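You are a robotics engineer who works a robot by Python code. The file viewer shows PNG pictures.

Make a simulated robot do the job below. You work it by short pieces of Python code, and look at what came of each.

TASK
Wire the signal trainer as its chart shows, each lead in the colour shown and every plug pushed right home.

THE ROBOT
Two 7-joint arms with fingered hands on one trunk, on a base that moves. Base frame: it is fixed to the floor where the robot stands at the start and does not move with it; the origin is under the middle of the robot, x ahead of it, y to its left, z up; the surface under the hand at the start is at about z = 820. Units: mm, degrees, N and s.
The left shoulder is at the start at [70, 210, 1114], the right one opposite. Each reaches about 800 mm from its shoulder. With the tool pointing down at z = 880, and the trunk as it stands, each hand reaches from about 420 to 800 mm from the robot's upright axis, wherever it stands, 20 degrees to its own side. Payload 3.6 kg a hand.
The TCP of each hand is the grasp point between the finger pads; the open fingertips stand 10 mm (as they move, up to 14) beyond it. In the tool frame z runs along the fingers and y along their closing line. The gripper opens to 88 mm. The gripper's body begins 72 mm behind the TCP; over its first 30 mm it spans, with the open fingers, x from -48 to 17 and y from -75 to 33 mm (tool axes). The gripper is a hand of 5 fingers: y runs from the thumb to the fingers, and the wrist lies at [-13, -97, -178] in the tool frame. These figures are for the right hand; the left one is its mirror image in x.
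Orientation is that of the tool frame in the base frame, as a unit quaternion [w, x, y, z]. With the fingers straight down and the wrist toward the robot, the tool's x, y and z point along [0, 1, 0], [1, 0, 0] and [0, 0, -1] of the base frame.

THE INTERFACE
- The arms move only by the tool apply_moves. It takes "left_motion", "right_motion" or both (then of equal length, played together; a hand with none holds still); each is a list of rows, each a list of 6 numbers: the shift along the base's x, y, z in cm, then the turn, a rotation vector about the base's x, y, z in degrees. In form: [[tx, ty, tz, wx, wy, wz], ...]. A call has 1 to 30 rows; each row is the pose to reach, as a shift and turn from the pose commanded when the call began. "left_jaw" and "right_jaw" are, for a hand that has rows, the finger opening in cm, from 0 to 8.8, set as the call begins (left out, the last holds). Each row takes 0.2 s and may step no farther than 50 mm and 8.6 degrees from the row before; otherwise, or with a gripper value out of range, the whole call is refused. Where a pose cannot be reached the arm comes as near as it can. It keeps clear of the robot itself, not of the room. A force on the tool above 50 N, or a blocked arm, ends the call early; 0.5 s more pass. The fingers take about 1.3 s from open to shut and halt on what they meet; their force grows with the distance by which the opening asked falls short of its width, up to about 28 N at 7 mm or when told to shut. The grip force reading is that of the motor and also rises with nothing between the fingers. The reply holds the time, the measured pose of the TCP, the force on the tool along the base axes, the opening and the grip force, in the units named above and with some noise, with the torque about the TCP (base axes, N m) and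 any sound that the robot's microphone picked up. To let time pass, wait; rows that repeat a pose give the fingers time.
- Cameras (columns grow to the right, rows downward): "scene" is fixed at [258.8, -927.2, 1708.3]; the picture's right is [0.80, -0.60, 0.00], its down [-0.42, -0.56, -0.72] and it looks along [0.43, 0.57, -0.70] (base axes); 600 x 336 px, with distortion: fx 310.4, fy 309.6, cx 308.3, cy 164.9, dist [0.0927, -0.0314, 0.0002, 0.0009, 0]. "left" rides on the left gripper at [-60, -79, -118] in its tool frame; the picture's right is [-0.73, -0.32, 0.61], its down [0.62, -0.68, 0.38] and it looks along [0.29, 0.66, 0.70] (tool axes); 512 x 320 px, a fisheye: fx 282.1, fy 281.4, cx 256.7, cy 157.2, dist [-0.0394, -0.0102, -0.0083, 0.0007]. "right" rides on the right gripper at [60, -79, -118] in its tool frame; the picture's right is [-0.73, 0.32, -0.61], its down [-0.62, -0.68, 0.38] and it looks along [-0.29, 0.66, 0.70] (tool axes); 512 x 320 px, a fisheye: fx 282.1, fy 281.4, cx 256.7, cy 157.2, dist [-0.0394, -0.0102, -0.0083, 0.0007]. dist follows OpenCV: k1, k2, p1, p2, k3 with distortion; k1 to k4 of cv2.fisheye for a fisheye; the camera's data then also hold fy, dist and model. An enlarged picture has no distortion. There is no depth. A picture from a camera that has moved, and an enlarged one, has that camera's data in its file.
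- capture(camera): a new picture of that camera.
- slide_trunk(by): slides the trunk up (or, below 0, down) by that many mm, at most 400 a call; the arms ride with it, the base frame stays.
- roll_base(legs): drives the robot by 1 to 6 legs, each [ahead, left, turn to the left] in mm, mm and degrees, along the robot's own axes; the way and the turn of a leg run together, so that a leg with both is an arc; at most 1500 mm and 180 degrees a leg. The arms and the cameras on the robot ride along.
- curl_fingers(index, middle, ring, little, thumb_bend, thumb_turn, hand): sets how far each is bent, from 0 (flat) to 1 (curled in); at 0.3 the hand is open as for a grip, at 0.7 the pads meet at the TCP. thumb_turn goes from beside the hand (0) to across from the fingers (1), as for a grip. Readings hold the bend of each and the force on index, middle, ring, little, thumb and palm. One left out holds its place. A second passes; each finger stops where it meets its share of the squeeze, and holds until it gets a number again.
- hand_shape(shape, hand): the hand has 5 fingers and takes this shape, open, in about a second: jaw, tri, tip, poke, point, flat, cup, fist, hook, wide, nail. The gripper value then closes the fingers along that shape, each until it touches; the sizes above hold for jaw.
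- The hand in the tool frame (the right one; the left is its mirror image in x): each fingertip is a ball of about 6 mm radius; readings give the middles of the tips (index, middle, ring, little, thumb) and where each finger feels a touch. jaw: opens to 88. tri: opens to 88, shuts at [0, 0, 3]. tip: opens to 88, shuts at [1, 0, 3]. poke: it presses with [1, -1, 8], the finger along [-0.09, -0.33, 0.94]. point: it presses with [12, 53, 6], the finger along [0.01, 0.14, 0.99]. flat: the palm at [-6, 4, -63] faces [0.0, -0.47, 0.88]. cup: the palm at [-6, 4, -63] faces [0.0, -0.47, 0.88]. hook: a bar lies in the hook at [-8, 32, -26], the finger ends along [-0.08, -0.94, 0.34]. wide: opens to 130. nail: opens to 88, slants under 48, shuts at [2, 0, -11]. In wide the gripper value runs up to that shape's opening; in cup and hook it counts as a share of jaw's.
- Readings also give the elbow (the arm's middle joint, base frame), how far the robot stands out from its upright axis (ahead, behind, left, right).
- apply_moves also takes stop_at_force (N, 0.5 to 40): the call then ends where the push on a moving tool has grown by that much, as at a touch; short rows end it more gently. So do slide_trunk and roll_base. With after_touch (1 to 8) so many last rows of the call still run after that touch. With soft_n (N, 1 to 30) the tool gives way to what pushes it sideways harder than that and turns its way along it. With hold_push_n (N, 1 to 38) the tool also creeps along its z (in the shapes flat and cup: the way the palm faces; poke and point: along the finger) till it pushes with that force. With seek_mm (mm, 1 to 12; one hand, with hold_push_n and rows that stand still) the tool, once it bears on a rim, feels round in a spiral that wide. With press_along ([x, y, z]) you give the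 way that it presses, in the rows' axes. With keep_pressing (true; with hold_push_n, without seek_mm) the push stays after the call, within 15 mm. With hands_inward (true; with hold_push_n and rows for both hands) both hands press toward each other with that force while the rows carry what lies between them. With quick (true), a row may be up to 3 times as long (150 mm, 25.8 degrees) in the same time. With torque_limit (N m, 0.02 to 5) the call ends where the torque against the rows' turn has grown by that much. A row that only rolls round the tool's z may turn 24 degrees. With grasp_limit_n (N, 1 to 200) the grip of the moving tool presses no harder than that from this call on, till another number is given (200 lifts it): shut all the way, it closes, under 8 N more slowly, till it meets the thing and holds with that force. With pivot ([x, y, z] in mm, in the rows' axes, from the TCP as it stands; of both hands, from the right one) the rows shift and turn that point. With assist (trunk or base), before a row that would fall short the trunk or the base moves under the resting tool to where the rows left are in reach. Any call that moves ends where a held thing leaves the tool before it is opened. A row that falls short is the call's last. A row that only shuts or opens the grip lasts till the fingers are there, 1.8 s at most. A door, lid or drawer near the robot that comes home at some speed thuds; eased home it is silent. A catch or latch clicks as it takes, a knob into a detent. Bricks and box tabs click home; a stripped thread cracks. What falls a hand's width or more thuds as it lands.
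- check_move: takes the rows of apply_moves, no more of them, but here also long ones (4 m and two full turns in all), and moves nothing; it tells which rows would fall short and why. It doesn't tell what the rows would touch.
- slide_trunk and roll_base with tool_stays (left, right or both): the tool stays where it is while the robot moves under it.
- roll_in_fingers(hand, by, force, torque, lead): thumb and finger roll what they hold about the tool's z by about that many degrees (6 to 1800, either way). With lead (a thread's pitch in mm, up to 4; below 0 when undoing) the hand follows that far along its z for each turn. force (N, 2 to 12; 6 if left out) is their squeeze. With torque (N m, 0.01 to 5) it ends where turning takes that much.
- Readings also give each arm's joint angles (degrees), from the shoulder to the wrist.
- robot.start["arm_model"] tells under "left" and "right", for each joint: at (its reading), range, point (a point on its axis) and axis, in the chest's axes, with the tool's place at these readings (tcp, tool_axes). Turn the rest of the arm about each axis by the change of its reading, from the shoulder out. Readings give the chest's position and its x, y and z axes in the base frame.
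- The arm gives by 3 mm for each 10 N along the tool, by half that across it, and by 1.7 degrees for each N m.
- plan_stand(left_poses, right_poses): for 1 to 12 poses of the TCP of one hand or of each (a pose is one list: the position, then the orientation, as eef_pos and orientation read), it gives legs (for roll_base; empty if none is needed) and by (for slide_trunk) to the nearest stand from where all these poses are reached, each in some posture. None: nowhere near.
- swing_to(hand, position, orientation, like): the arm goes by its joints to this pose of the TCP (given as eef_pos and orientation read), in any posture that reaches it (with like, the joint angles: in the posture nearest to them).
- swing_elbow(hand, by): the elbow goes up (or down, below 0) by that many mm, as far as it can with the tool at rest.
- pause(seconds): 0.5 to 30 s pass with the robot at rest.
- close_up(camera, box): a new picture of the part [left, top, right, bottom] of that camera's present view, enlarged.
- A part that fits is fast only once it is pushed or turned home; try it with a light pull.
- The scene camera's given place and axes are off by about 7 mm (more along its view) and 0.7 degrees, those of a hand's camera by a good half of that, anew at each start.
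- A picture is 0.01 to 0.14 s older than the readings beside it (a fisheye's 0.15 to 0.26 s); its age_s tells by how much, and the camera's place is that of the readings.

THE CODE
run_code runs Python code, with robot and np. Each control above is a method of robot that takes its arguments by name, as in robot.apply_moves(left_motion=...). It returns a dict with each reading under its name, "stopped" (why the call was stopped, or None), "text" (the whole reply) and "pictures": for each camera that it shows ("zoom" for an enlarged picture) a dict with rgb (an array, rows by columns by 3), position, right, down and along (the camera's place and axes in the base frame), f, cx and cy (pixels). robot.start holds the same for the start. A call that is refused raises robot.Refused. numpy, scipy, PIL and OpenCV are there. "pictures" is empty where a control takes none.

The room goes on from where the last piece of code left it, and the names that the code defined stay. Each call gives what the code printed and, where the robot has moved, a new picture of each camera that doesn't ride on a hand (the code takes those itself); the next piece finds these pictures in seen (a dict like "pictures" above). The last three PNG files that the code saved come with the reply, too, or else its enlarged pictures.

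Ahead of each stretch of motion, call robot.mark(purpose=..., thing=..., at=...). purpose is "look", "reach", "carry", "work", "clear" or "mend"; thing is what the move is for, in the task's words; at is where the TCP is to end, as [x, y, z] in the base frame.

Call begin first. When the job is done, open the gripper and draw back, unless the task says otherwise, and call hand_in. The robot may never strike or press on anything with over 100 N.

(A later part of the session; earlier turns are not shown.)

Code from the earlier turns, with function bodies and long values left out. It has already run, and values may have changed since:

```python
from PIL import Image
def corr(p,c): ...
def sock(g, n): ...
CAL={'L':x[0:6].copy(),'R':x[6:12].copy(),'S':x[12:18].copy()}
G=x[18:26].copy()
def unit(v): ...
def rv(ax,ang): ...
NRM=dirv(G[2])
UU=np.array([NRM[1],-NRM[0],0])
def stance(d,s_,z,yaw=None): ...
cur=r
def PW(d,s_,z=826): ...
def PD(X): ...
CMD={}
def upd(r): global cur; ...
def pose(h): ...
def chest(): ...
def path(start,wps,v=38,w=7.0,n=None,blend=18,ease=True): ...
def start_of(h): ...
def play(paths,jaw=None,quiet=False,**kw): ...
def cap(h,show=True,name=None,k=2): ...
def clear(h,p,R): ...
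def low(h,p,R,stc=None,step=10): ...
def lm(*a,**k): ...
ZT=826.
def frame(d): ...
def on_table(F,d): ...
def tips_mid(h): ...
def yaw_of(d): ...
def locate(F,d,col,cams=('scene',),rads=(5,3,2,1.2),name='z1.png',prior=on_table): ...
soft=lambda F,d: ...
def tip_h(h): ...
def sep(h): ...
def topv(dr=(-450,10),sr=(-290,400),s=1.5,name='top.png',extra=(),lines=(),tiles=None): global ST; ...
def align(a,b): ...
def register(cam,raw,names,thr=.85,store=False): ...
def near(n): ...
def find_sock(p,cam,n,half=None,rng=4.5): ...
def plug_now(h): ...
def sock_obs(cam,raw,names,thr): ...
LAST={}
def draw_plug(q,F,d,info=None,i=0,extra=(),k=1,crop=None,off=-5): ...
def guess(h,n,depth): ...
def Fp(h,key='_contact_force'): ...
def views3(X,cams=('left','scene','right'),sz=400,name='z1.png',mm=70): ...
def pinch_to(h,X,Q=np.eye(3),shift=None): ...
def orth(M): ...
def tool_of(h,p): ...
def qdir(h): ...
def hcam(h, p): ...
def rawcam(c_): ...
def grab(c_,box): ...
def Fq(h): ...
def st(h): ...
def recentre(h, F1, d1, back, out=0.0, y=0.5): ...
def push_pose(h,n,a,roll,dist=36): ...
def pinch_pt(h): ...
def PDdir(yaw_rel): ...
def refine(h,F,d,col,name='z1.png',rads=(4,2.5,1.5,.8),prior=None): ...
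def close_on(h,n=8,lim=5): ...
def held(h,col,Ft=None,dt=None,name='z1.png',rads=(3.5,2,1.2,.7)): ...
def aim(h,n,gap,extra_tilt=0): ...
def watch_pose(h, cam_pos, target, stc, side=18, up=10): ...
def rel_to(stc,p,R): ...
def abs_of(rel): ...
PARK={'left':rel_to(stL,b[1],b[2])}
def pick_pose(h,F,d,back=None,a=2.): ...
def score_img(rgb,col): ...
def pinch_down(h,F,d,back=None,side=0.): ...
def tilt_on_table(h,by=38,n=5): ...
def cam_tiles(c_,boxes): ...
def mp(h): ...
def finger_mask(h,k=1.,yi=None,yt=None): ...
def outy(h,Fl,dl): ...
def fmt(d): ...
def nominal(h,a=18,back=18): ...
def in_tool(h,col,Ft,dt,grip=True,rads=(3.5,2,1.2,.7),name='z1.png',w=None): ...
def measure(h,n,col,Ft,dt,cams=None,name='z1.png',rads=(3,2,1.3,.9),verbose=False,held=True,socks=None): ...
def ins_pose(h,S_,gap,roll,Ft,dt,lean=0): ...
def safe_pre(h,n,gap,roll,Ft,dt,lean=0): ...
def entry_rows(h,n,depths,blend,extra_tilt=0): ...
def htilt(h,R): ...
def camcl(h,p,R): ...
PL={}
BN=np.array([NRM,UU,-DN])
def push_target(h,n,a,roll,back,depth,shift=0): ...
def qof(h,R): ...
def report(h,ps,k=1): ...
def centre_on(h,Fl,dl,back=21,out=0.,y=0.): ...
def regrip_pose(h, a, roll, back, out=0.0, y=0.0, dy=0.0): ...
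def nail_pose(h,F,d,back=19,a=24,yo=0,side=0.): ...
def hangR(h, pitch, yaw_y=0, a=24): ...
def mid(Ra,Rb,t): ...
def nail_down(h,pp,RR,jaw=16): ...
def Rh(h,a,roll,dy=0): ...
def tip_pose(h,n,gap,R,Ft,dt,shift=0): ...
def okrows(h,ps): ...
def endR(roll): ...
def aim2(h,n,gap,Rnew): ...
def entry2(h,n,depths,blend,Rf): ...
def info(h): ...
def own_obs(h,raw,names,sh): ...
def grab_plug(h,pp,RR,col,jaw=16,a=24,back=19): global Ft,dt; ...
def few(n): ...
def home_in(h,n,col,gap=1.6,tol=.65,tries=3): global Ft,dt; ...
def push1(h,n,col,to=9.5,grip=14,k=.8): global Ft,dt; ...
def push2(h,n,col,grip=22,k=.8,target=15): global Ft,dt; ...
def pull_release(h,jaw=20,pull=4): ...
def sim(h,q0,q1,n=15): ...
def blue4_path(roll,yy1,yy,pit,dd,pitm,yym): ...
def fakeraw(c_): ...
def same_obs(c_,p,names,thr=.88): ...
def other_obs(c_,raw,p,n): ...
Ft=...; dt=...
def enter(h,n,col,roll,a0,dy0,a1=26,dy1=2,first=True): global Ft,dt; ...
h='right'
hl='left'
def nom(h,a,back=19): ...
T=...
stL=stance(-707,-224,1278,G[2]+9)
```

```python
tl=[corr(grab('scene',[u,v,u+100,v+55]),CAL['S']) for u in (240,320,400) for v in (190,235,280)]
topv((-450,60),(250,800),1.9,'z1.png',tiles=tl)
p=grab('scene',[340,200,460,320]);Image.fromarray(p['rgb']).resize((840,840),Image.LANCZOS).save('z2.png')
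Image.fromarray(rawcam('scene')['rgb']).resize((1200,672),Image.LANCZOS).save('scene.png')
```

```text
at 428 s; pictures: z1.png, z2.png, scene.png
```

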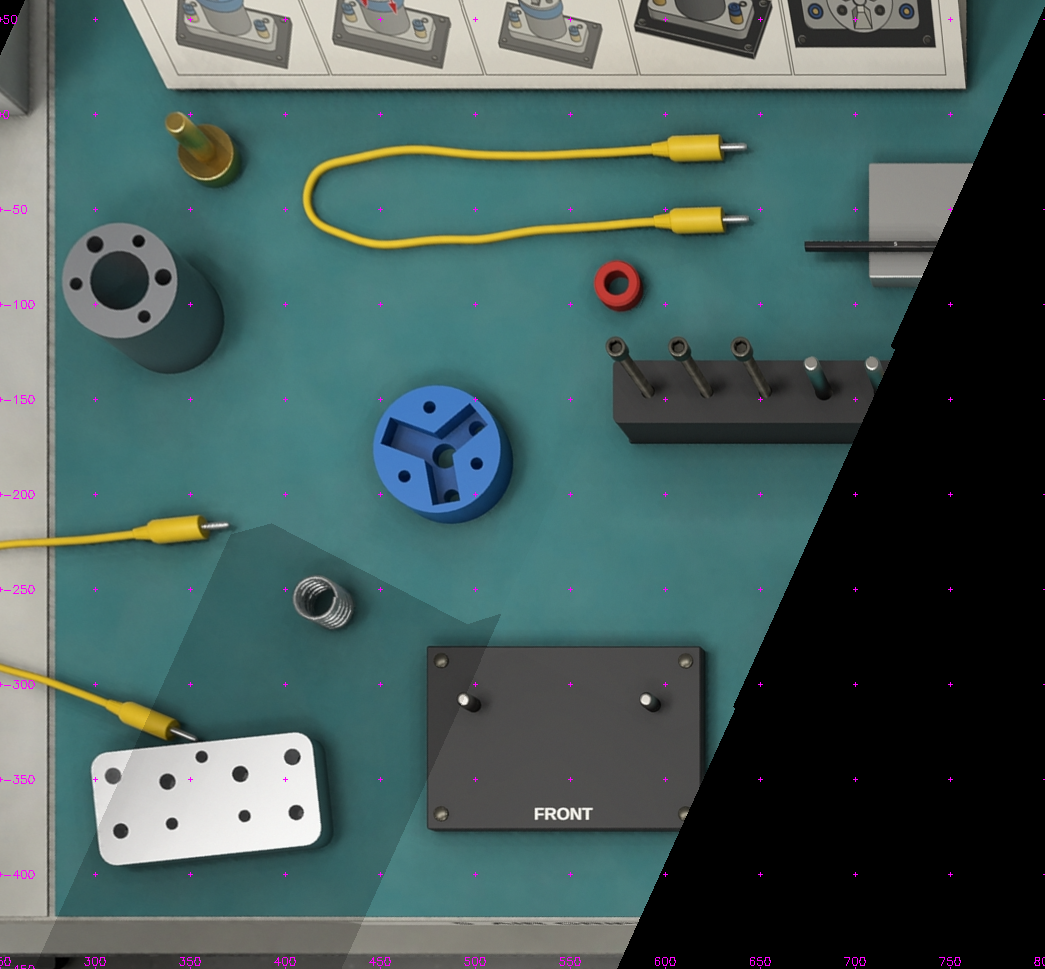

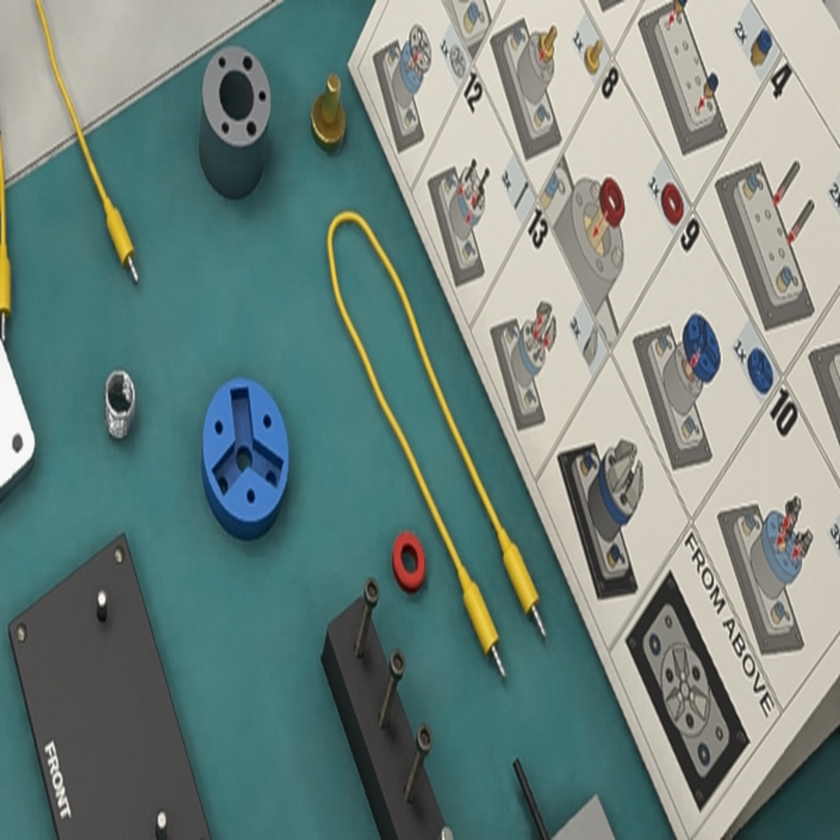

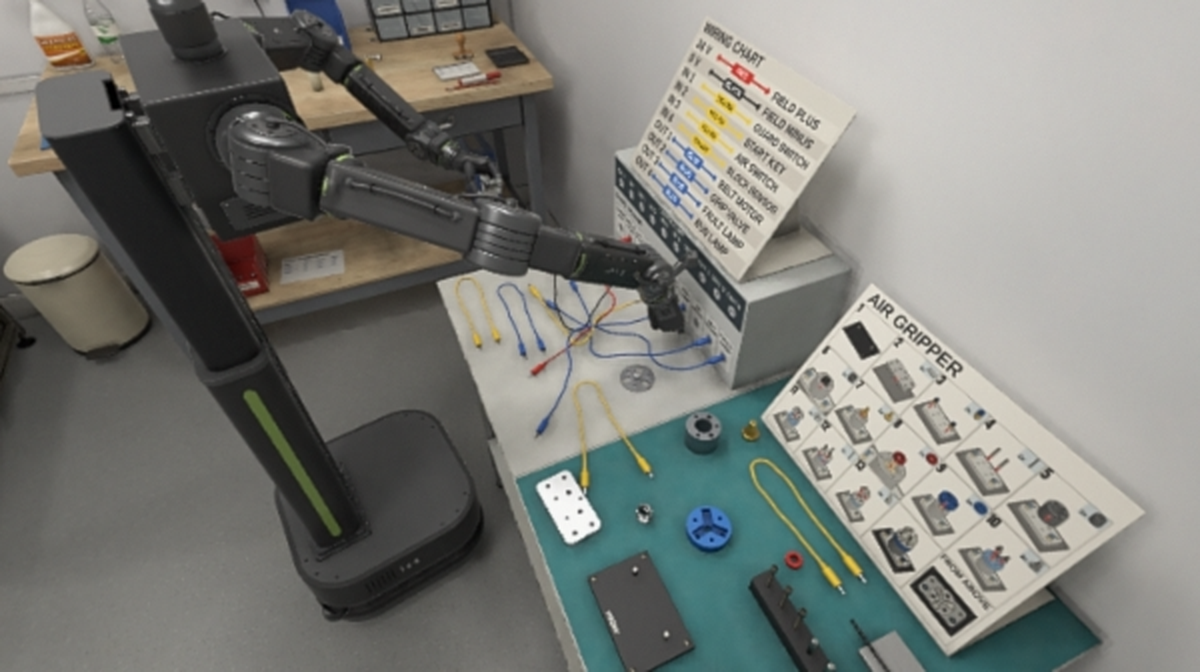

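```python
hl='left'
PL['Y4a']=locate(PW(-56,630,ZT),PDdir(-87),'Y',name='z1.png');PL['Y4b']=locate(PW(-18,629,ZT),PDdir(-89),'Y',name=None);PL['Y3b']=locate(PW(-217,358,ZT),PDdir(-85),'Y',name=None)
def HR(h,pit,yy): return hangR(h,pit,yy*(1 if h=='right' else -1))
def both(h,n,ro): return [tip_pose(h,n,-19,Rh(h,27,ro,2),*nom(h,27)),tip_pose(h,n,9,Rh(h,22,ro,2),*nom(h,22))]
T={'Y4':[nail_pose(hl,*PL['Y4a'],20,24,0)],'Y3':[nail_pose(hl,*PL['Y3b'],20,24,0)],'B1a':[nail_pose(hl,*PL['B1a'],20,24,0)],'B7':both(hl,'B7',25),'B4':both(hl,'B4',25),'B2':both(hl,'B2',25)}
print(list(T))
for dd in (-680,):
  for ss in (300,350,400,450,520):
    for yw in (-35,-25,-15,-5):
        stc=stance(dd,ss,1260,G[2]+yw);print(dd,ss,yw,[min(lm(hl,*p,stc,15) for p in T[k]) for k in T],'hang',max((lm(hl,PW(-50,560,1340),HR(hl,80,yy),stc,20),yy) for yy in (15,30,45,60)))
```

```text
F [ 736.25 -796.34  826.09] panel [-56.24 629.52 826.09] yaw -99.1 pitch -0.1 {'n': [42], 'inl': 41, 'med': 0.73}
F [ 773.67 -802.6   826.09] panel [-18.3  628.58 826.09] yaw -99.2 pitch -0.0 {'n': [42], 'inl': 41, 'med': 0.81}
F [ 629.28 -498.84  826.09] panel [-217.59  357.65  826.09] yaw -95.1 pitch 0.1 {'n': [42], 'inl': 42, 'med': 0.64}
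['Y4', 'Y3', 'B1a', 'B7', 'B4', 'B2']
-680 300 -35 [33, 24, 15, 5, 20, 22] hang (50, 15)
-680 300 -25 [-1, 23, 18, 8, 12, 22] hang (59, 15)
-680 300 -15 [-1, 23, 23, 11, 18, 29] hang (41, 15)
-680 300 -5 [-1, 22, 32, 6, 18, 29] hang (-1, 60)
-680 350 -35 [34, 22, 16, 8, 21, 25] hang (45, 15)
-680 350 -25 [26, 25, 19, 14, 20, 23] hang (55, 15)
-680 350 -15 [-1, 24, 23, 14, 27, 36] hang (48, 15)
-680 350 -5 [-1, 25, 31, 14, 20, 30] hang (26, 15)
-680 400 -35 [33, 21, 11, 10, 22, 30] hang (41, 15)
-680 400 -25 [37, 24, 18, 11, 22, 30] hang (50, 15)
-680 400 -15 [-1, 29, 22, 16, 29, 26] hang (47, 15)
-680 400 -5 [-1, 30, 30, 16, 29, -1] hang (33, 15)
-680 450 -35 [33, 22, 13, 20, 25, -1] hang (38, 15)
-680 450 -25 [36, 24, 14, 12, 23, -1] hang (46, 15)
-680 450 -15 [32, 29, 20, 18, 36, -1] hang (53, 15)
-680 450 -5 [-1, 34, 30, 18, 30, -1] hang (40, 15)
-680 520 -35 [36, 24, 11, 21, 22, -1] hang (37, 15)
-680 520 -25 [38, 27, 14, 21, 22, -1] hang (44, 15)
-680 520 -15 [41, 30, 21, 28, -1, -1] hang (47, 15)
-680 520 -5 [28, 35, 31, 28, -1, -1] hang (47, 15)
at 428 s; pictures: z1.png
```

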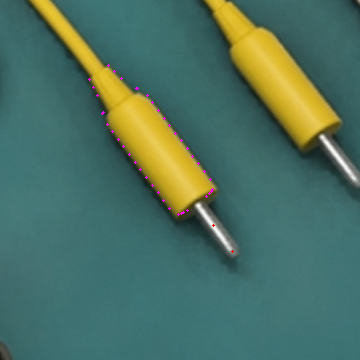

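```python
T={'Y4':[nail_pose(hl,*PL['Y4a'],20,24,0)],'B1a':[nail_pose(hl,*PL['B1a'],20,24,0)],'B7':both(hl,'B7',25),'B4':both(hl,'B4',25),'T9':both(hl,'T9',60),'T7':both(hl,'T7',55),'T4':both(hl,'T4',45),'b6':[nail_pose(hl,PW(-355,208),PDdir(-140),20,24,0)]}
print(list(T))
for z in (1275,1240):
  for ss in (440,470,500):
    for yw in (-20,-15,-10):
        stc=stance(-697,ss,z,G[2]+yw);print(z,ss,yw,[min(lm(hl,*p,stc,15) for p in T[k]) for k in T],[lm(hl,PW(a,b,1340),HR(hl,80,yy),stc,20) for a,b,yy in ((-50,560,15),(-330,250,-5),(-330,0,-25))])
print(robot.start['stands out'],PARK.keys())
```

```text
['Y4', 'B1a', 'B7', 'B4', 'T9', 'T7', 'T4', 'b6']
1275 440 -20 [34, 21, 27, 31, 16, 8, 9, 22] [54, -1, -1]
1275 440 -15 [23, 23, 27, 36, 26, 19, 10, 31] [50, -1, -1]
1275 440 -10 [-1, 27, 20, 26, 27, 28, 17, 40] [44, -1, 21]
1275 470 -20 [40, 22, 28, 29, 14, 7, 8, 22] [51, -1, -1]
1275 470 -15 [31, 25, 28, 19, 25, 16, 19, 28] [51, -1, -1]
1275 470 -10 [-1, 27, 28, -1, 25, 25, -1, 33] [47, -1, 17]
1275 500 -20 [43, 21, 29, -1, 12, 5, -1, 18] [48, 4, -1]
1275 500 -15 [37, 25, 29, -1, 22, 14, -1, 26] [49, 4, -1]
1275 500 -10 [28, 28, 29, -1, 23, 22, -1, 36] [49, 4, 17]
1240 440 -20 [38, 18, 15, 21, 12, 4, -1, 17] [51, -1, -1]
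1240 440 -15 [29, 20, 16, 34, 23, 5, 6, 26] [50, -1, -1]
1240 440 -10 [-1, 22, 16, 27, 23, 16, 14, 38] [43, -1, 18]
1240 470 -20 [38, 18, 17, 28, 10, 2, -1, 18] [49, 0, -1]
1240 470 -15 [35, 22, 24, 34, 21, 4, 6, 21] [50, 0, -1]
1240 470 -10 [26, 26, 17, 25, 21, 22, 12, 32] [46, 0, 14]
1240 500 -20 [38, 15, 18, 25, 8, 1, -1, 13] [46, 5, -1]
1240 500 -15 [40, 19, 25, 11, 9, 2, -1, 20] [47, 5, -1]
1240 500 -10 [33, 25, 25, -1, 19, 19, -1, 25] [47, 5, 10]
[605.0, 267.0, 387.0, 536.0] dict_keys(['left'])
at 428 s; pictures: none, as the robot has not moved
```

```python
stR2=stance(-697,450,1275,G[2]-14);h='right'
for cp in (PW(-360,640,1060),PW(-380,690,1060),PW(-340,700,1060),PW(-400,740,1060)):
  for side in (10,22):
    b=watch_pose('right',cp,PW(0,60,920),stR2,side=side,up=10)
    if b: print(PD(cp).round(),side,round(b[0]),PD(b[1]).round(),b[3].round(),b[4],clear('right',b[1],b[2]))
    else: print(PD(cp).round(),side,None)
print(PD(pose('left')[0]),BN@pose('left')[1],cur['left_elbow'],clear('left',*pose('left')))
```

```text
[-360.  640. 1060.] 10 45 [-281.  538.  975.] [ 30.  38. -55.  99. 114. -34. -21.] 10 (144, 367)
[-360.  640. 1060.] 22 40 [-260.  561.  973.] [ 42.  46. -74. 104. 119. -12. -19.] 10 (145, 372)
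[-380.  690. 1060.] 10 41 [-328.  570.  978.] [ 16.  42. -44. 102. 123. -40.  -5.] 40 (113, 423)
[-380.  690. 1060.] 22 39 [-281.  609.  975.] [ 19.  45. -42. 105. 109. -31. -19.] 10 (146, 422)
[-340.  700. 1060.] 10 38 [-230.  606. 1007.] [ 39.  41. -51.  97. 112. -43. -62.] -40 (182, 388)
[-340.  700. 1060.] 22 46 [-221.  620. 1003.] [ 32.  42. -47.  96. 116. -35. -50.] -20 (175, 396)
[-400.  740. 1060.] 10 36 [-286.  650. 1009.] [ 23.  50. -37. 108. 113. -44. -63.] -40 (183, 457)
[-400.  740. 1060.] 22 40 [-301.  657.  976.] [ 11.  47. -30. 104. 115. -40. -26.] 10 (147, 472)
[-253.8  -372.23  945.7 ] [[ 0.24  0.97  0.  ]
 [-0.51  0.13  0.85]
 [-0.83  0.21 -0.52]] [530.1, 588.3, 1192.6] (111, 248)
at 428 s; pictures: none, as the robot has not moved
```

```python
b=watch_pose('right',PW(-400,740,1060),PW(0,60,920),stR2,side=22,up=10);PARK['right']=rel_to(stR2,b[1],b[2]);pk=abs_of(PARK['right']);print(PD(pk[0]))
h='right';p0,R0=start_of(h);q0=qof(h,R0)
W=[(p0-q0*28-NRM*8+[0,0,5],R0),(PW(-130,100,975),mid(R0,pk[1],.25)),pk]
psr=path((p0,R0),W,w=8);print(len(psr),okrows(h,psr))
# left hand: orientation of the far pick, held back over the bench
pY,RY=nail_pose(hl,*PL['Y4a'],20.5,24,-3,0)
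relL=rel_to(stR2,PW(-235,470,960),RY);pl=abs_of(relL);print(PD(pl[0]),low(hl,*pl))
psl=path(start_of(hl),[pl],w=8);print(len(psl),okrows(hl,psl))
relY=rel_to(stR2,pY+[0,0,26],RY);print(okrows(hl,psl+path(pl,[abs_of(relY)])))
```

```text
[-257.82 -186.28  974.89]
19 ok
[-271.19 -383.85  958.82] (np.float64(14.091193270768798), array([ 58.11,  50.36, -88.1 , 126.75,  19.13, -66.91, 109.32]), array([ 253.39,  428.8 , -114.03]), array([ 340.05,  152.69, -157.66]))
8 ok
ok
at 428 s; pictures: scene
```

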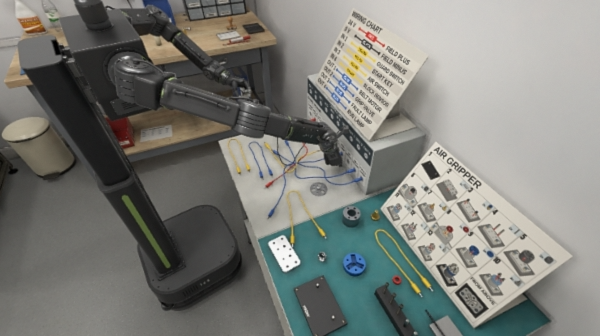

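```python
h='right';robot.mark(purpose='clear',thing='blue plug in RUN LAMP',at=[float(x) for x in pk[0]])
r=play({h:psr},jaw={h:24})
def leg_to(x0,y0,h0,d,s_,yaw):
    t=PW(d,s_)[:2]-[x0,y0];dh=G[2]+yaw-h0;th=np.radians(dh);b=rv([0,0,1],-np.radians(h0))[:2,:2]@t
    V=np.eye(2) if abs(th)<1e-6 else np.array([[np.sin(th),-(1-np.cos(th))],[1-np.cos(th),np.sin(th)]])/th
    l=np.linalg.solve(V,b);return [float(l[0]),float(l[1]),float(dh)]
def drive(pts):
    x0,y0,h0=cur['robot x, y, heading'];legs=[]
    for d,s_,yaw in pts: legs.append(leg_to(x0,y0,h0,d,s_,yaw));(x0,y0),h0=PW(d,s_)[:2],G[2]+yaw
    CMD.clear();r=upd(robot.roll_base(legs=legs));print(np.round(legs,1),'->',r['robot x, y, heading'],PD([*r['robot x, y, heading'][:2],0]),r['stopped'],r['chest position'],'t',r['time']);return r
robot.mark(purpose='reach',thing='yellow lead on the green mat',at=[float(x) for x in pY])
r=drive([(-712,113,-2.5),(-697,450,-14)])
cap('right');cap('left')
```

```text
t 433.4 stopped=None
 right pos [691.3, 44.1, 972.8] F [0.6, -0.2, -0.1] M [-0.02, 0.0, -0.03] w 23.8 grip 0.1 q [18.7, 54.4, -44.0, 104.2, 129.3, -31.8, -35.4]
 >right joints allow a turn about the tool's z of: [10.0, -60.0]
[[ -25.  -336.5  -11.7]
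 [  63.3 -331.9  -11.5]] -> [140.9, -491.4, -25.0] [-698.55  442.8     0.  ] None [146.8, -495.3, 1278.0] t 438.0
at 438 s; pictures: scene, right.png, left.png
```

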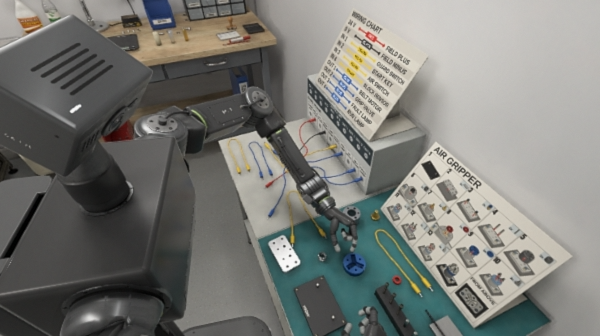

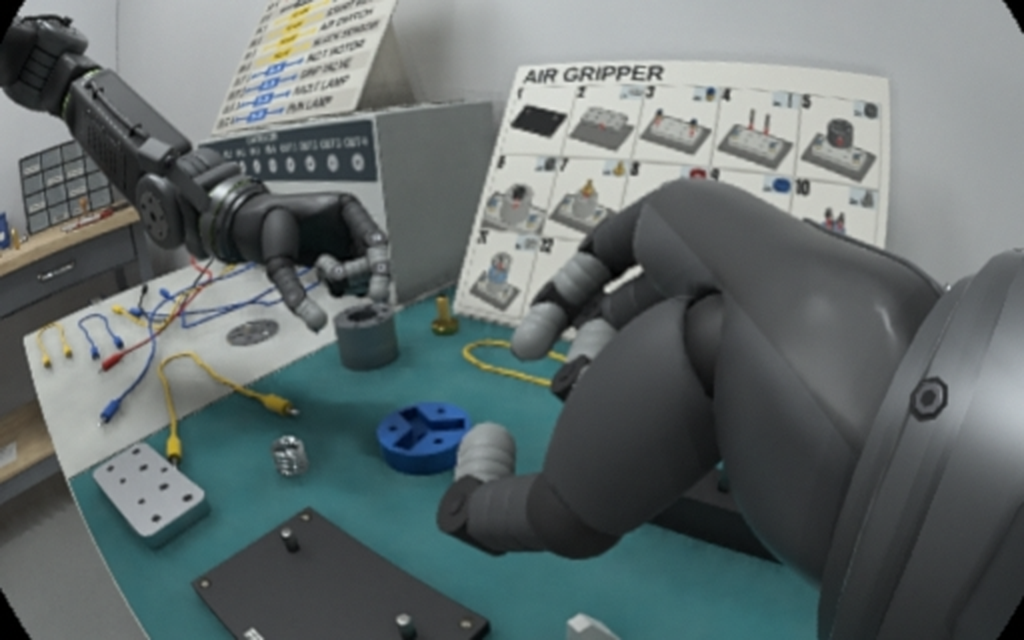

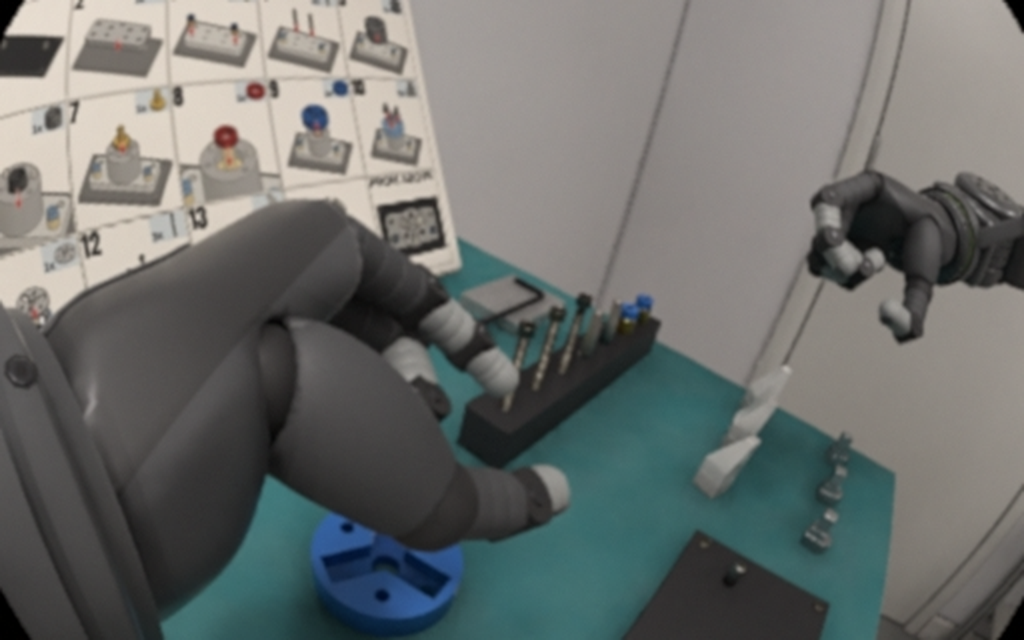

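```python
h='left';print(register('right',rawcam('right'),['T6','T7','T8','T9']))
p0,R0=start_of(h);print(PD(p0),cur['left_joint angles'])
W=[(PW(-120,560,935),mid(R0,RY,.75)),(pY+[0,0,70]-NRM*6,RY),(pY+[0,0,26],RY)]
ps=path((p0,R0),W,w=8);print(len(ps));print([clear(h,*p)[0] for p in ps]);print(okrows(h,ps+[(pY,RY)]))
Ftn,dtn=nom(h,24,19)
def y4_path(roll,yy,pit,yy2,pitm,yym,top2=(-345,265)):
    pre=tip_pose(h,'B7',9,Rh(h,25,roll,1),Ftn,dtn,BN.T@[-4,0,0]);Rt1=HR(h,pit,yy);Rt2=HR(h,pit,yy2);Ra=HR(h,pitm,yym)
    W1=[(PW(-58,585,935),HR(h,pit*.22,yy*.3)),(PW(-55,560,1110),HR(h,pit*.65,yy)),(PW(-50,575,1345),Rt1)]
    A=W1[-1][0];B=PW(*top2,1345);psx=[(A+(B-A)*t,mid(Rt1,Rt2,t)) for t in np.arange(1,14)/13]
    W2=[(PW(top2[0]+2,top2[1]-1,1264),mid(Rt2,Ra,.3)),(PW(-270,170,1145),Ra),(PW(-170,95,1030),mid(Ra,pre[1],.55)),(pre[0]-NRM*30-UU*6+[0,0,30],pre[1]),pre]
    return path((pY+[0,0,21],RY),W1,v=40,w=8),psx,path(psx[-1],W2,v=40,w=8),pre
for yy,pit,yy2,pitm,yym in ((15,80,0,55,0),(15,80,-15,55,-20),(15,80,10,50,10),(15,80,-25,60,-25),(10,65,-10,50,-10)):
    a,x,b,pre=y4_path(24,yy,pit,yy2,pitm,yym)
    rows=ps[2::4]+[(pY,RY)]+a[1::3]+[a[-1]]+x[2::3]+[x[-1]]+b[1::2]+[b[-1],(pre[0]+NRM*25,Rh(h,28,24,2))];print(yy,pit,yy2,pitm,yym,len(rows),okrows(h,rows[:30]))
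```

```text
(array([-0.95,  2.83,  0.08, -0.42,  0.38, -0.02]), 'T6 0.96(1.5,-1.0) T7 0.97(1.6,-0.9) T8 0.96(1.6,-0.8) T9 0.97(1.8,-0.7) e=[-0.46  0.09  0.   -0.05 -0.08 -0.06]')
[-220.36  484.73  945.  ] [69.5, 52.0, -114.7, 98.8, 55.4, 20.6, 69.5]
10
[111, 113, 115, 117, 117, 107, 89, 66, 42, 29]
ok
15 80 0 55 0 26 row 13, 14, 15, 16 (row 13: joint 4 at its end (1 is at the shoulder); short by 82.0 mm and 3.0 degrees
15 80 -15 55 -20 25 row 12, 13, 14, 15, 16, 17, 18 (row 12: joint 4 at its end (1 is at the shoulder); short by 37.0 mm and 3.0 de
15 80 10 50 10 27 ok
15 80 -25 60 -25 25 row 12, 13, 14, 15, 16, 17, 18, 19 (row 12: joint 4 at its end (1 is at the shoulder); short by 56.0 mm and 6.
10 65 -10 50 -10 26 row 12, 13, 14, 15, 16, 17 (row 12: joint 4 at its end (1 is at the shoulder); short by 19.0 mm and 1.0 degree
at 438 s; pictures: scene, 2421_zoom.png, 2422_zoom.png, 2423_zoom.png
```

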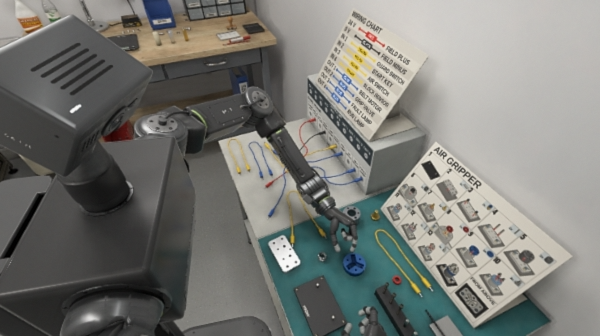

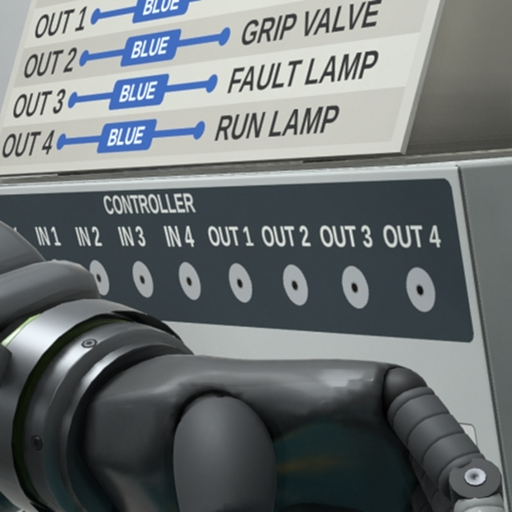

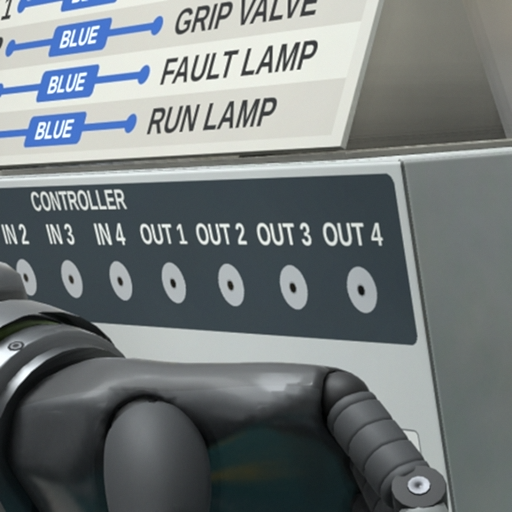

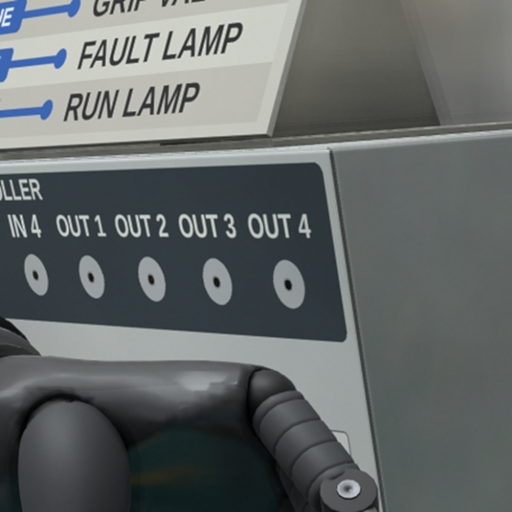

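```python
h='left'
def y4_path(roll,yy,pit,yy2,pitm,yym,top2=(-350,135)):
    pre=tip_pose(h,'B7',9,Rh(h,25,roll,1),Ftn,dtn,BN.T@[-4,0,0]);Rt1=HR(h,pit,yy);Rt2=HR(h,pit,yy2);Ra=HR(h,pitm,yym)
    W1=[(PW(-58,585,935),HR(h,pit*.22,yy*.3)),(PW(-55,560,1110),HR(h,pit*.65,yy)),(PW(-50,575,1345),Rt1)]
    A=W1[-1][0];B=PW(*top2,1335);psx=[(A+(B-A)*t,mid(Rt1,Rt2,t)) for t in np.arange(1,14)/13]
    W2=[(PW(top2[0]+2,top2[1]-1,1264),mid(Rt2,Ra,.3)),(PW(-255,65,1145),Ra),(PW(-160,75,1030),mid(Ra,pre[1],.55)),(pre[0]-NRM*30-UU*6+[0,0,30],pre[1]),pre]
    return path((pY+[0,0,21],RY),W1,v=40,w=8),psx,path(psx[-1],W2,v=40,w=8),pre
for yy,pit,yy2,pitm,yym in ((15,80,10,50,10),(15,80,5,55,0),(15,80,15,55,0),(15,80,0,55,-15),(15,80,20,50,15),(15,70,10,45,0)):
    a,x,b,pre=y4_path(24,yy,pit,yy2,pitm,yym)
    rows=ps[2::4]+[(pY,RY)]+a[1::3]+[a[-1]]+x[1::2]+[x[-1]]+b[1::2]+[b[-1],(pre[0]+NRM*25,Rh(h,28,24,2))];print(yy,pit,yy2,pitm,yym,len(rows),okrows(h,rows[-30:]))
```

```text
15 80 10 50 10 28 ok
15 80 5 55 0 28 ok
15 80 15 55 0 28 ok
15 80 0 55 -15 27 ok
15 80 20 50 15 29 ok
15 70 10 45 0 28 ok
at 438 s; pictures: scene
```

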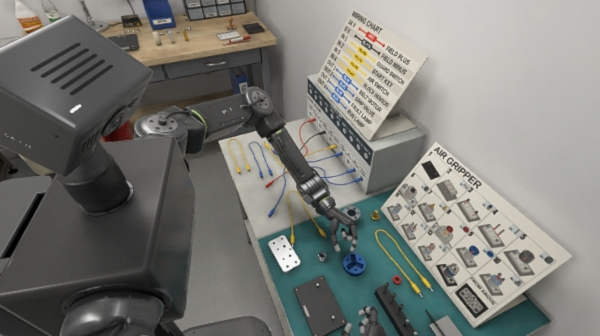

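```python
h='left';robot.mark(purpose='reach',thing='yellow lead on the green mat',at=[float(x) for x in pY])
r=upd(robot.hand_shape(shape='nail',hand=h));CMD.pop(h,None)
p0,R0=start_of(h);ps=path((p0,R0),W,w=8)
r=play({h:ps},jaw={h:18});print(cur['left_fingertips'],tip_h(h))
F2,d2,_=refine(h,*PL['Y4a'],'Y',name='z1.png')
views3(F2-d2*18,sz=450,mm=140,name='z2.png')
```

```text
t 441.7 stopped=None
 left pos [738.3, -781.1, 844.4] F [-0.3, -0.5, 0.0] M [0.0, -0.03, -0.01] w 17.3 grip 0.1 q [50.7, 5.2, -66.5, 47.7, 22.6, -38.8, 75.7]
 >left joints allow a turn about the tool's z of: [20.0, -40.0]
[[-2.5, 15.1, -10.3], [6.2, -2.7, -38.8], [20.6, -5.8, -47.2], [29.1, -6.7, -51.8], [-2.2, -15.9, -11.1]] [35.6, 58.1, 60.0, 60.7, 36.3]
moved by [ 2.75 -3.48  0.3 ] yaw -99.1 -> -99.4 pitch -0.4 {'n': [33], 'inl': 32, 'med': 0.27}
at 442 s; pictures: scene, z1.png, z2.png
```

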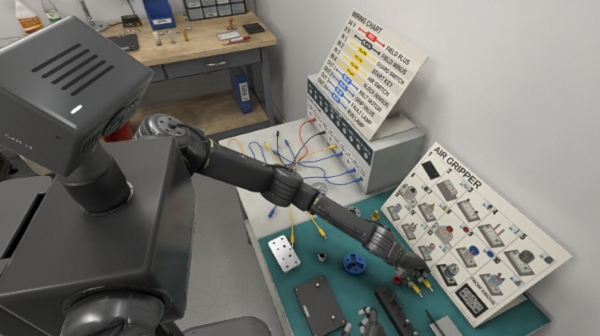

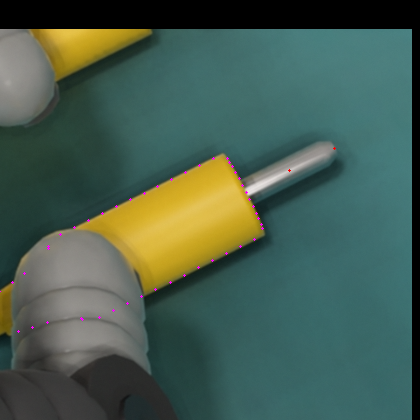

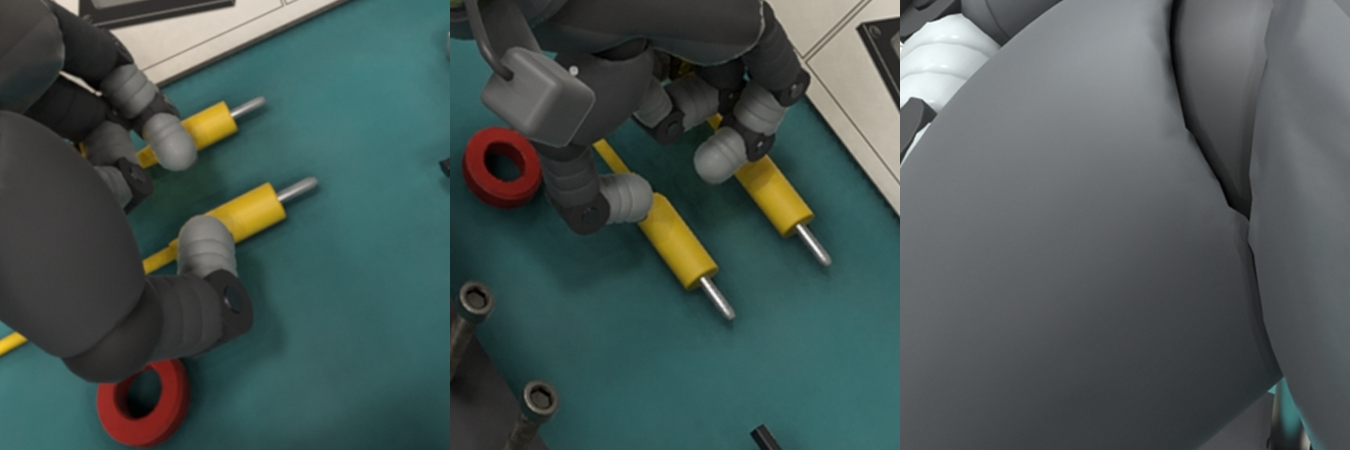

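```python
h='left';pY,RY=nail_pose(h,F2,d2,20,24,-3,0)
ok=grab_plug(h,pY,RY,'Y');print(cur['left_fingertips'])
roll=24;a,x,b,pre=y4_path(roll,15,80,5,55,0)
```

```text
tips [7.0, 30.1, 32.0, 32.8, 9.0] [[2.0, 10.3, -5.2], None, None, None, [2.2, -14.7, -6.3]] True [0.7, 0.2, 1.3]
t 446.7 F(n,q,y) [0.4 2.5 0.3] ff [5.3, 4.3] grip 2.7 [[-3.8, 7.8, -9.7], [-1.4, -11.9, -12.0]] [[-1.8, 5.8, -9.3], [-2.4, -6.5, -11.3]] [] 
tips [6.7, 7.9]
t 448.6 F(n,q,y) [-0.5 -0.6 -0.4] ff [2.6, 2.6] grip 3.3 [[-2.9, 8.6, -9.1], [-1.4, -11.9, -12.0]] [[-3.2, 4.1, -9.3], [-2.2, -7.7, -10.8]] [] 
hand cam: tilt 22.9 back 21.0 out -0.5 y 1.5 dy -0.6 {'n': [36], 'inl': 36, 'med': 0.33}
[[-2.9, 8.6, -9.1], [6.8, -3.5, -45.0], [21.1, -5.2, -52.2], [30.1, -5.2, -56.5], [-1.4, -11.9, -12.0]]
at 449 s; pictures: scene, z1.png
```

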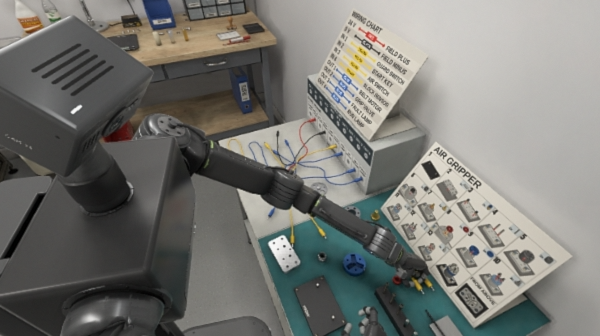

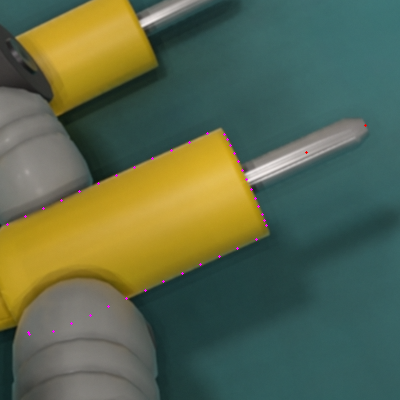

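```python
h='left';pre=tip_pose(h,'B7',9,Rh(h,25,roll,1),Ft,dt,BN.T@[-4,0,0]);Rt1=HR(h,80,15);Rt2=HR(h,80,5);Ra=HR(h,55,0)
W1=[(PW(-50,590,935),HR(h,18,5)),(PW(-38,572,1110),HR(h,52,15)),(PW(-34,590,1280),HR(h,76,15)),(PW(-36,590,1345),Rt1)]
a=path(start_of(h),W1,v=38,w=8);A=W1[-1][0];B=PW(-350,135,1335);x=[(A+(B-A)*t,mid(Rt1,Rt2,t)) for t in np.arange(1,14)/13]
W2=[(PW(-348,134,1264),mid(Rt2,Ra,.3)),(PW(-255,65,1145),Ra),(PW(-160,75,1030),mid(Ra,pre[1],.55)),(pre[0]-NRM*30-UU*6+[0,0,30],pre[1]),pre]
b=path(x[-1],W2,v=40,w=8);print(len(a),len(x),len(b));t_=okrows(h,a+x);print(t_)
robot.mark(purpose='carry',thing='yellow lead to AIR SWITCH',at=[float(v) for v in pre[0]])
if t_=='ok':
    r=play({h:a});im=rawcam('right')['rgb']
    r=play({h:x})
    t_=okrows(h,b+[(pre[0]+NRM*25,Rh(h,28,roll,2))]);print(t_)
    if t_=='ok':
        r=play({h:b})
        LAST['shift']=BN.T@[-2,0,0];LAST['h']=h
        Ft,dt=in_tool(h,'Y',Ft,dt,name=None,rads=(5,3.5,2,1.2,.7))
        Ft,dt=measure(h,'B7','Y',Ft,dt,verbose=True);info(h)
    Image.fromarray(im).resize((1024,640)).save('z2.png')
```

```text
16 13 21
ok
t 452.3 stopped=None
 left pos [761.4, -760.0, 1344.6] F [0.4, 0.2, -1.9] M [0.02, -0.02, 0.02] w 7.4 grip 3.7 q [63.9, 24.0, -40.3, 76.9, 106.4, -24.5, 52.7]
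 >left_touch: [[-3.3, 5.5, -9.9], -, -, -, [-2.0, -7.1, -10.7]]
 >left joints allow a turn about the tool's z of: [70.0, -80.0]
t 456.5 stopped=None
 left pos [540.1, -254.5, 1331.9] F [0.4, 0.2, -0.6] M [0.02, 0.05, 0.01] w 6.7 grip 3.1 q [-26.8, 35.9, 78.5, 124.2, 141.0, -70.3, 56.8]
 >left_touch: [[-1.6, 4.9, -9.0], -, -, -, [-2.3, -5.8, -10.6]]
 >left joints allow a turn about the tool's z of: [100.0, -50.0]
ok
t 463.2 stopped=None
 left pos [848.5, -306.3, 860.7] F [0.2, -0.7, -1.5] M [-0.01, 0.0, -0.02] w 4.2 grip 2.5 q [25.3, 46.7, -26.8, 73.3, 29.6, -70.2, 126.2]
 >left_touch: [[-0.6, 3.8, -6.8], -, -, -, [-0.2, -5.4, -7.0]]
 >left joints allow a turn about the tool's z of: [150.0, -60.0]
hand cam: tilt 28.4 back 20.1 out 4.4 y 2.2 dy -6.6 {'n': [35], 'inl': 31, 'med': 0.71}
left B6 0.80(0.1,0.1) B7 0.96(-0.0,-0.0) B8 0.83(0.0,0.2)
scene B7 0.96(0.0,0.1) T8 0.96(-0.0,0.1) T9 0.96(-0.0,0.1)
right B7 0.90(0.7,-0.3) T6 0.95(0.8,-0.3) T7 0.96(0.8,-0.4) T8 0.97(0.9,-0.4) T9 0.98(0.9,-0.5)
B7 tip(n,right,up) [-9.4  4.8 -8.6] sd 0.3 dir 8.2 0.8 | tilt 27.9 back 20.0 out 4.0 y 2.0 dy -6.8 | shift [-1.4  0.5  0.1] [30, 25, 37] [3, 3, 5] med 0.29
hand tilt/dy [25.2  1. ] cam 38 q [25.3, 46.7, -26.8, 73.3, 29.6, -70.2, 126.2]
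at 463 s; pictures: scene, z1.png, z2.png
```

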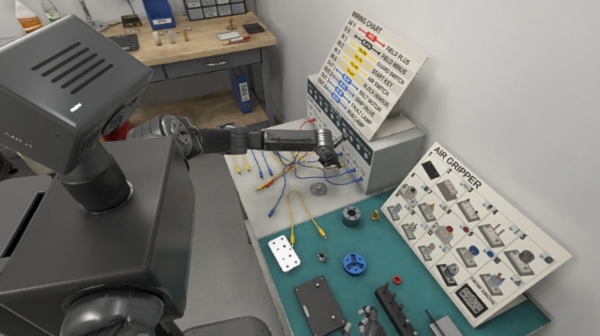

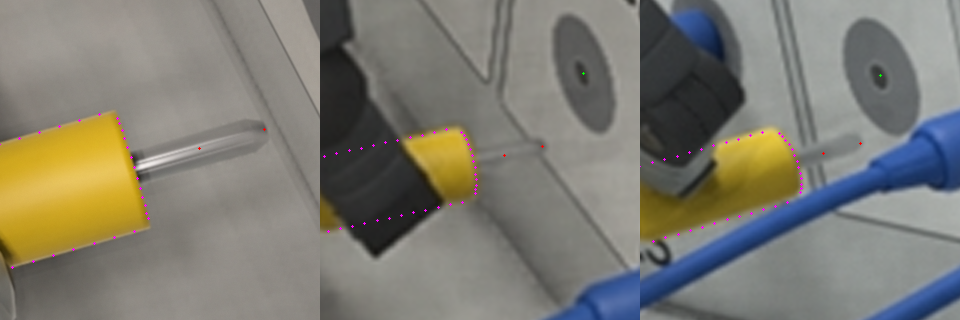

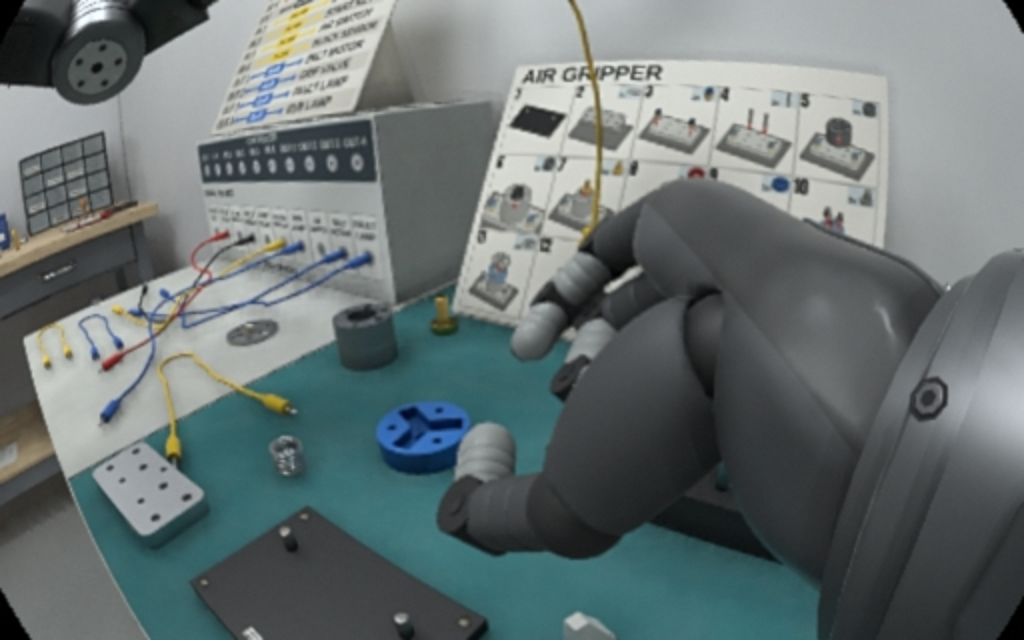

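```python
robot.mark(purpose='work',thing='yellow lead plug into AIR SWITCH',at=[float(x) for x in (sock(G,'B7')-NRM*20)])
enter('left','B7','Y',roll,27,-3,27,0)
```

```text
B7 tip(n,right,up) [-3.1  1.5  0.7] sd 0.4 dir 4.6 1.0 | tilt 27.7 back 20.2 out 3.6 y 1.5 dy -7.2 | shift [-3.7  1.  -1.3] [30, 24, 36] [4, 4, 5] med 0.34
B7 tip(n,right,up) [-0.9  0.3  1.9] sd 0.3 dir 4.5 1.3 | tilt 27.4 back 20.3 out 4.0 y 1.9 dy -7.2 | shift [-2.1  1.   0.7] [29, 24, 36] [4, 4, 5] med 0.21
B7 tip(n,right,up) [-0.8 -0.2  1. ] sd 0.3 dir 4.7 1.2 | tilt 27.6 back 20.2 out 4.0 y 1.9 dy -7.4 | shift [-1.   0.3  0.5] [29, 24, 37] [4, 4, 5] med 0.18
hand tilt/dy [26.8 -2.6] cam 28 q [27.8, 45.4, -26.4, 71.3, 28.2, -72.9, 128.4]
not lined up
at 465 s; pictures: scene, z1.png
```

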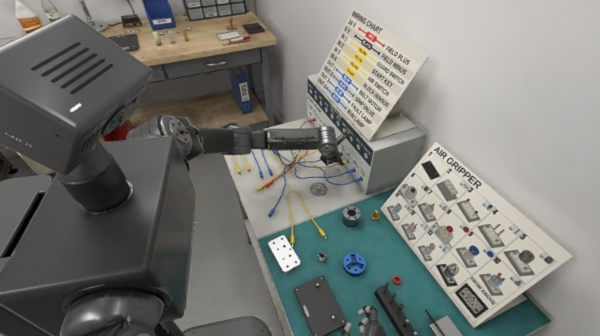

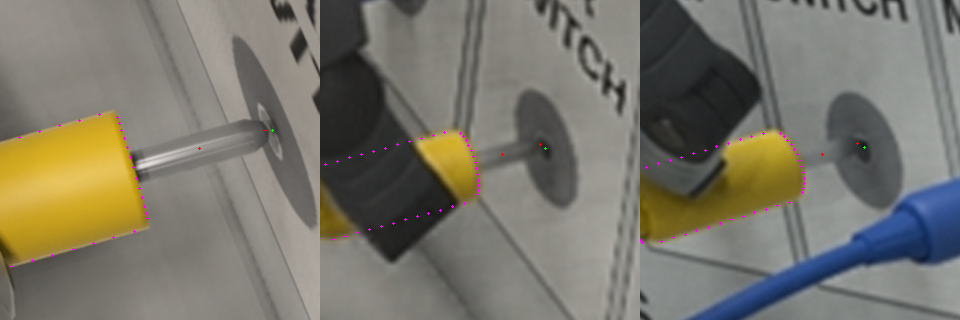

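```python
h='left';n='B7'
r=play({h:entry2(h,n,[-.8,-.2,.8,1.8,2.8,3.7,4.4],[0,0,0,0,.35,.75,1.0],Rh(h,27,roll,0))},stop_at_force=2.5,quiet=True);st(h)
Ft,dt=guess(h,n,3.2);Ft,dt=measure(h,n,'Y',Ft,dt)
```

```text
t 467.4 F(n,q,y) [-1.   1.1 -0.4] ff [2.5, 2.3] grip 3.1 [[-3.2, 6.2, -10.4], [-2.1, -10.7, -10.5]] [[-0.2, 3.9, -6.4], [2.2, -7.1, -4.7]] [] 
B7 tip(n,right,up) [ 2.6 -0.3 -0.1] sd 0.3 dir 0.6 3.8 | tilt 23.7 back 18.4 out 5.0 y 1.7 dy -2.3 | shift [-2.2  0.3 -0.6] [29, 25, 37] [4, 4, 5] med 0.25
at 467 s; pictures: scene, z1.png
```

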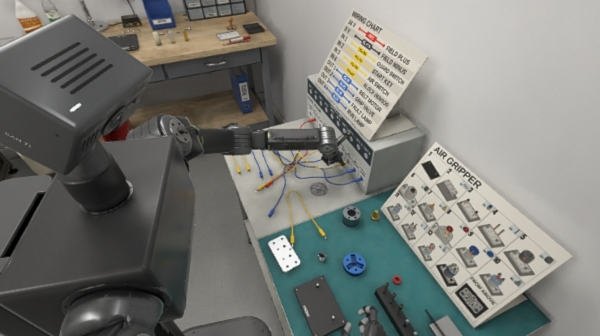

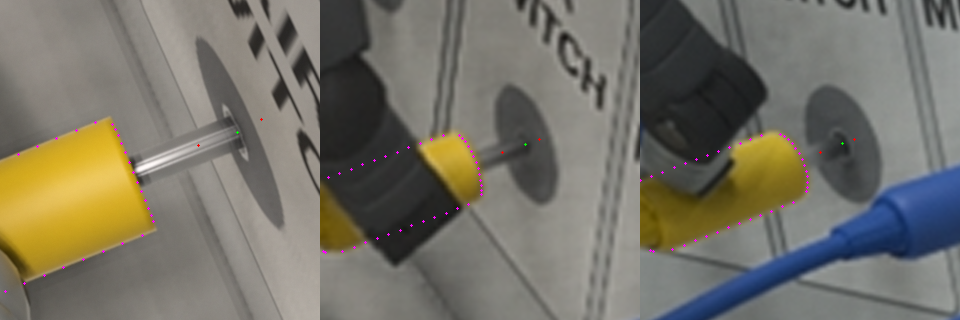

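```python
push1('left','B7','Y',11,11,.3)
```

```text
t 469.6 F(n,q,y) [-0.5 -2.4 -1.6] ff [0.1, 0.0] grip 10.9 [[-3.9, 2.2, -12.6], [-0.3, -6.3, -12.6]] [] [] stopped in row 6 (left hand): the held thing left the tool; the commanded pose is now the measured one
B7 tip(n,right,up) [24.1  1.9 -3.1] sd 0.7 dir 2.6 -0.2 | tilt 28.2 back 31.3 out 6.6 y 3.1 dy -2.5 | shift [-1.6 -0.3  0.3] [7, 0, 14] [2, 2, 4] med 0.76
at 470 s; pictures: scene, z1.png
```

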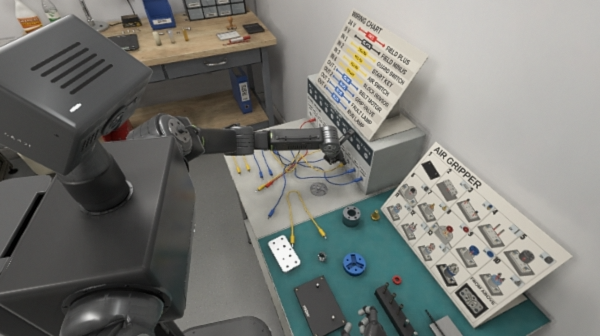

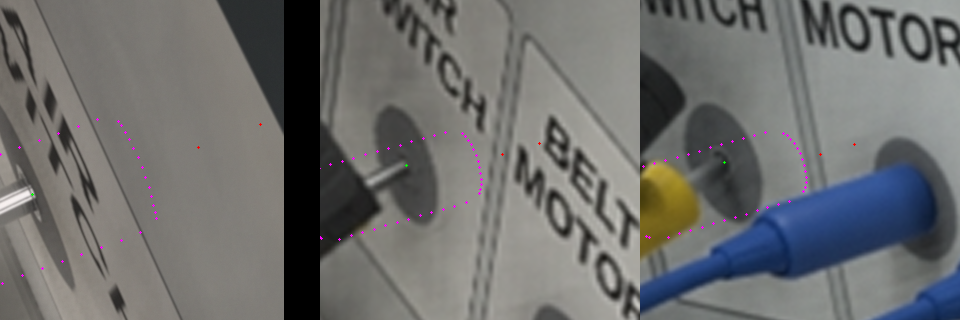

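```python
h='left';views3(sock(G,'B7')-NRM*20,sz=500,mm=70,name='z2.png')
pt,Rt=pose(h);d0=unit(NRM+np.array([0,0,.22]));F0=sock(G,'B7')-d0*10
Ft,dt=measure(h,'B7','Y',Rt.T@(F0-pt-LAST['shift']),Rt.T@d0,held=False,rads=(4,3,2,1.3,.9));print(cur['left_touch'] if 'left_touch' in cur else None)
```

```text
B7 tip(n,right,up) [ 2.  -0.7 -0.2] sd 0.4 dir -3.3 11.5 | tilt 14.9 back 7.6 out 8.9 y 3.3 dy -1.8 | shift [-1.5 -0.3  0.6] [12, 23, 40] [2, 2, 4] med 0.50
None
at 470 s; pictures: z2.png, z1.png
```

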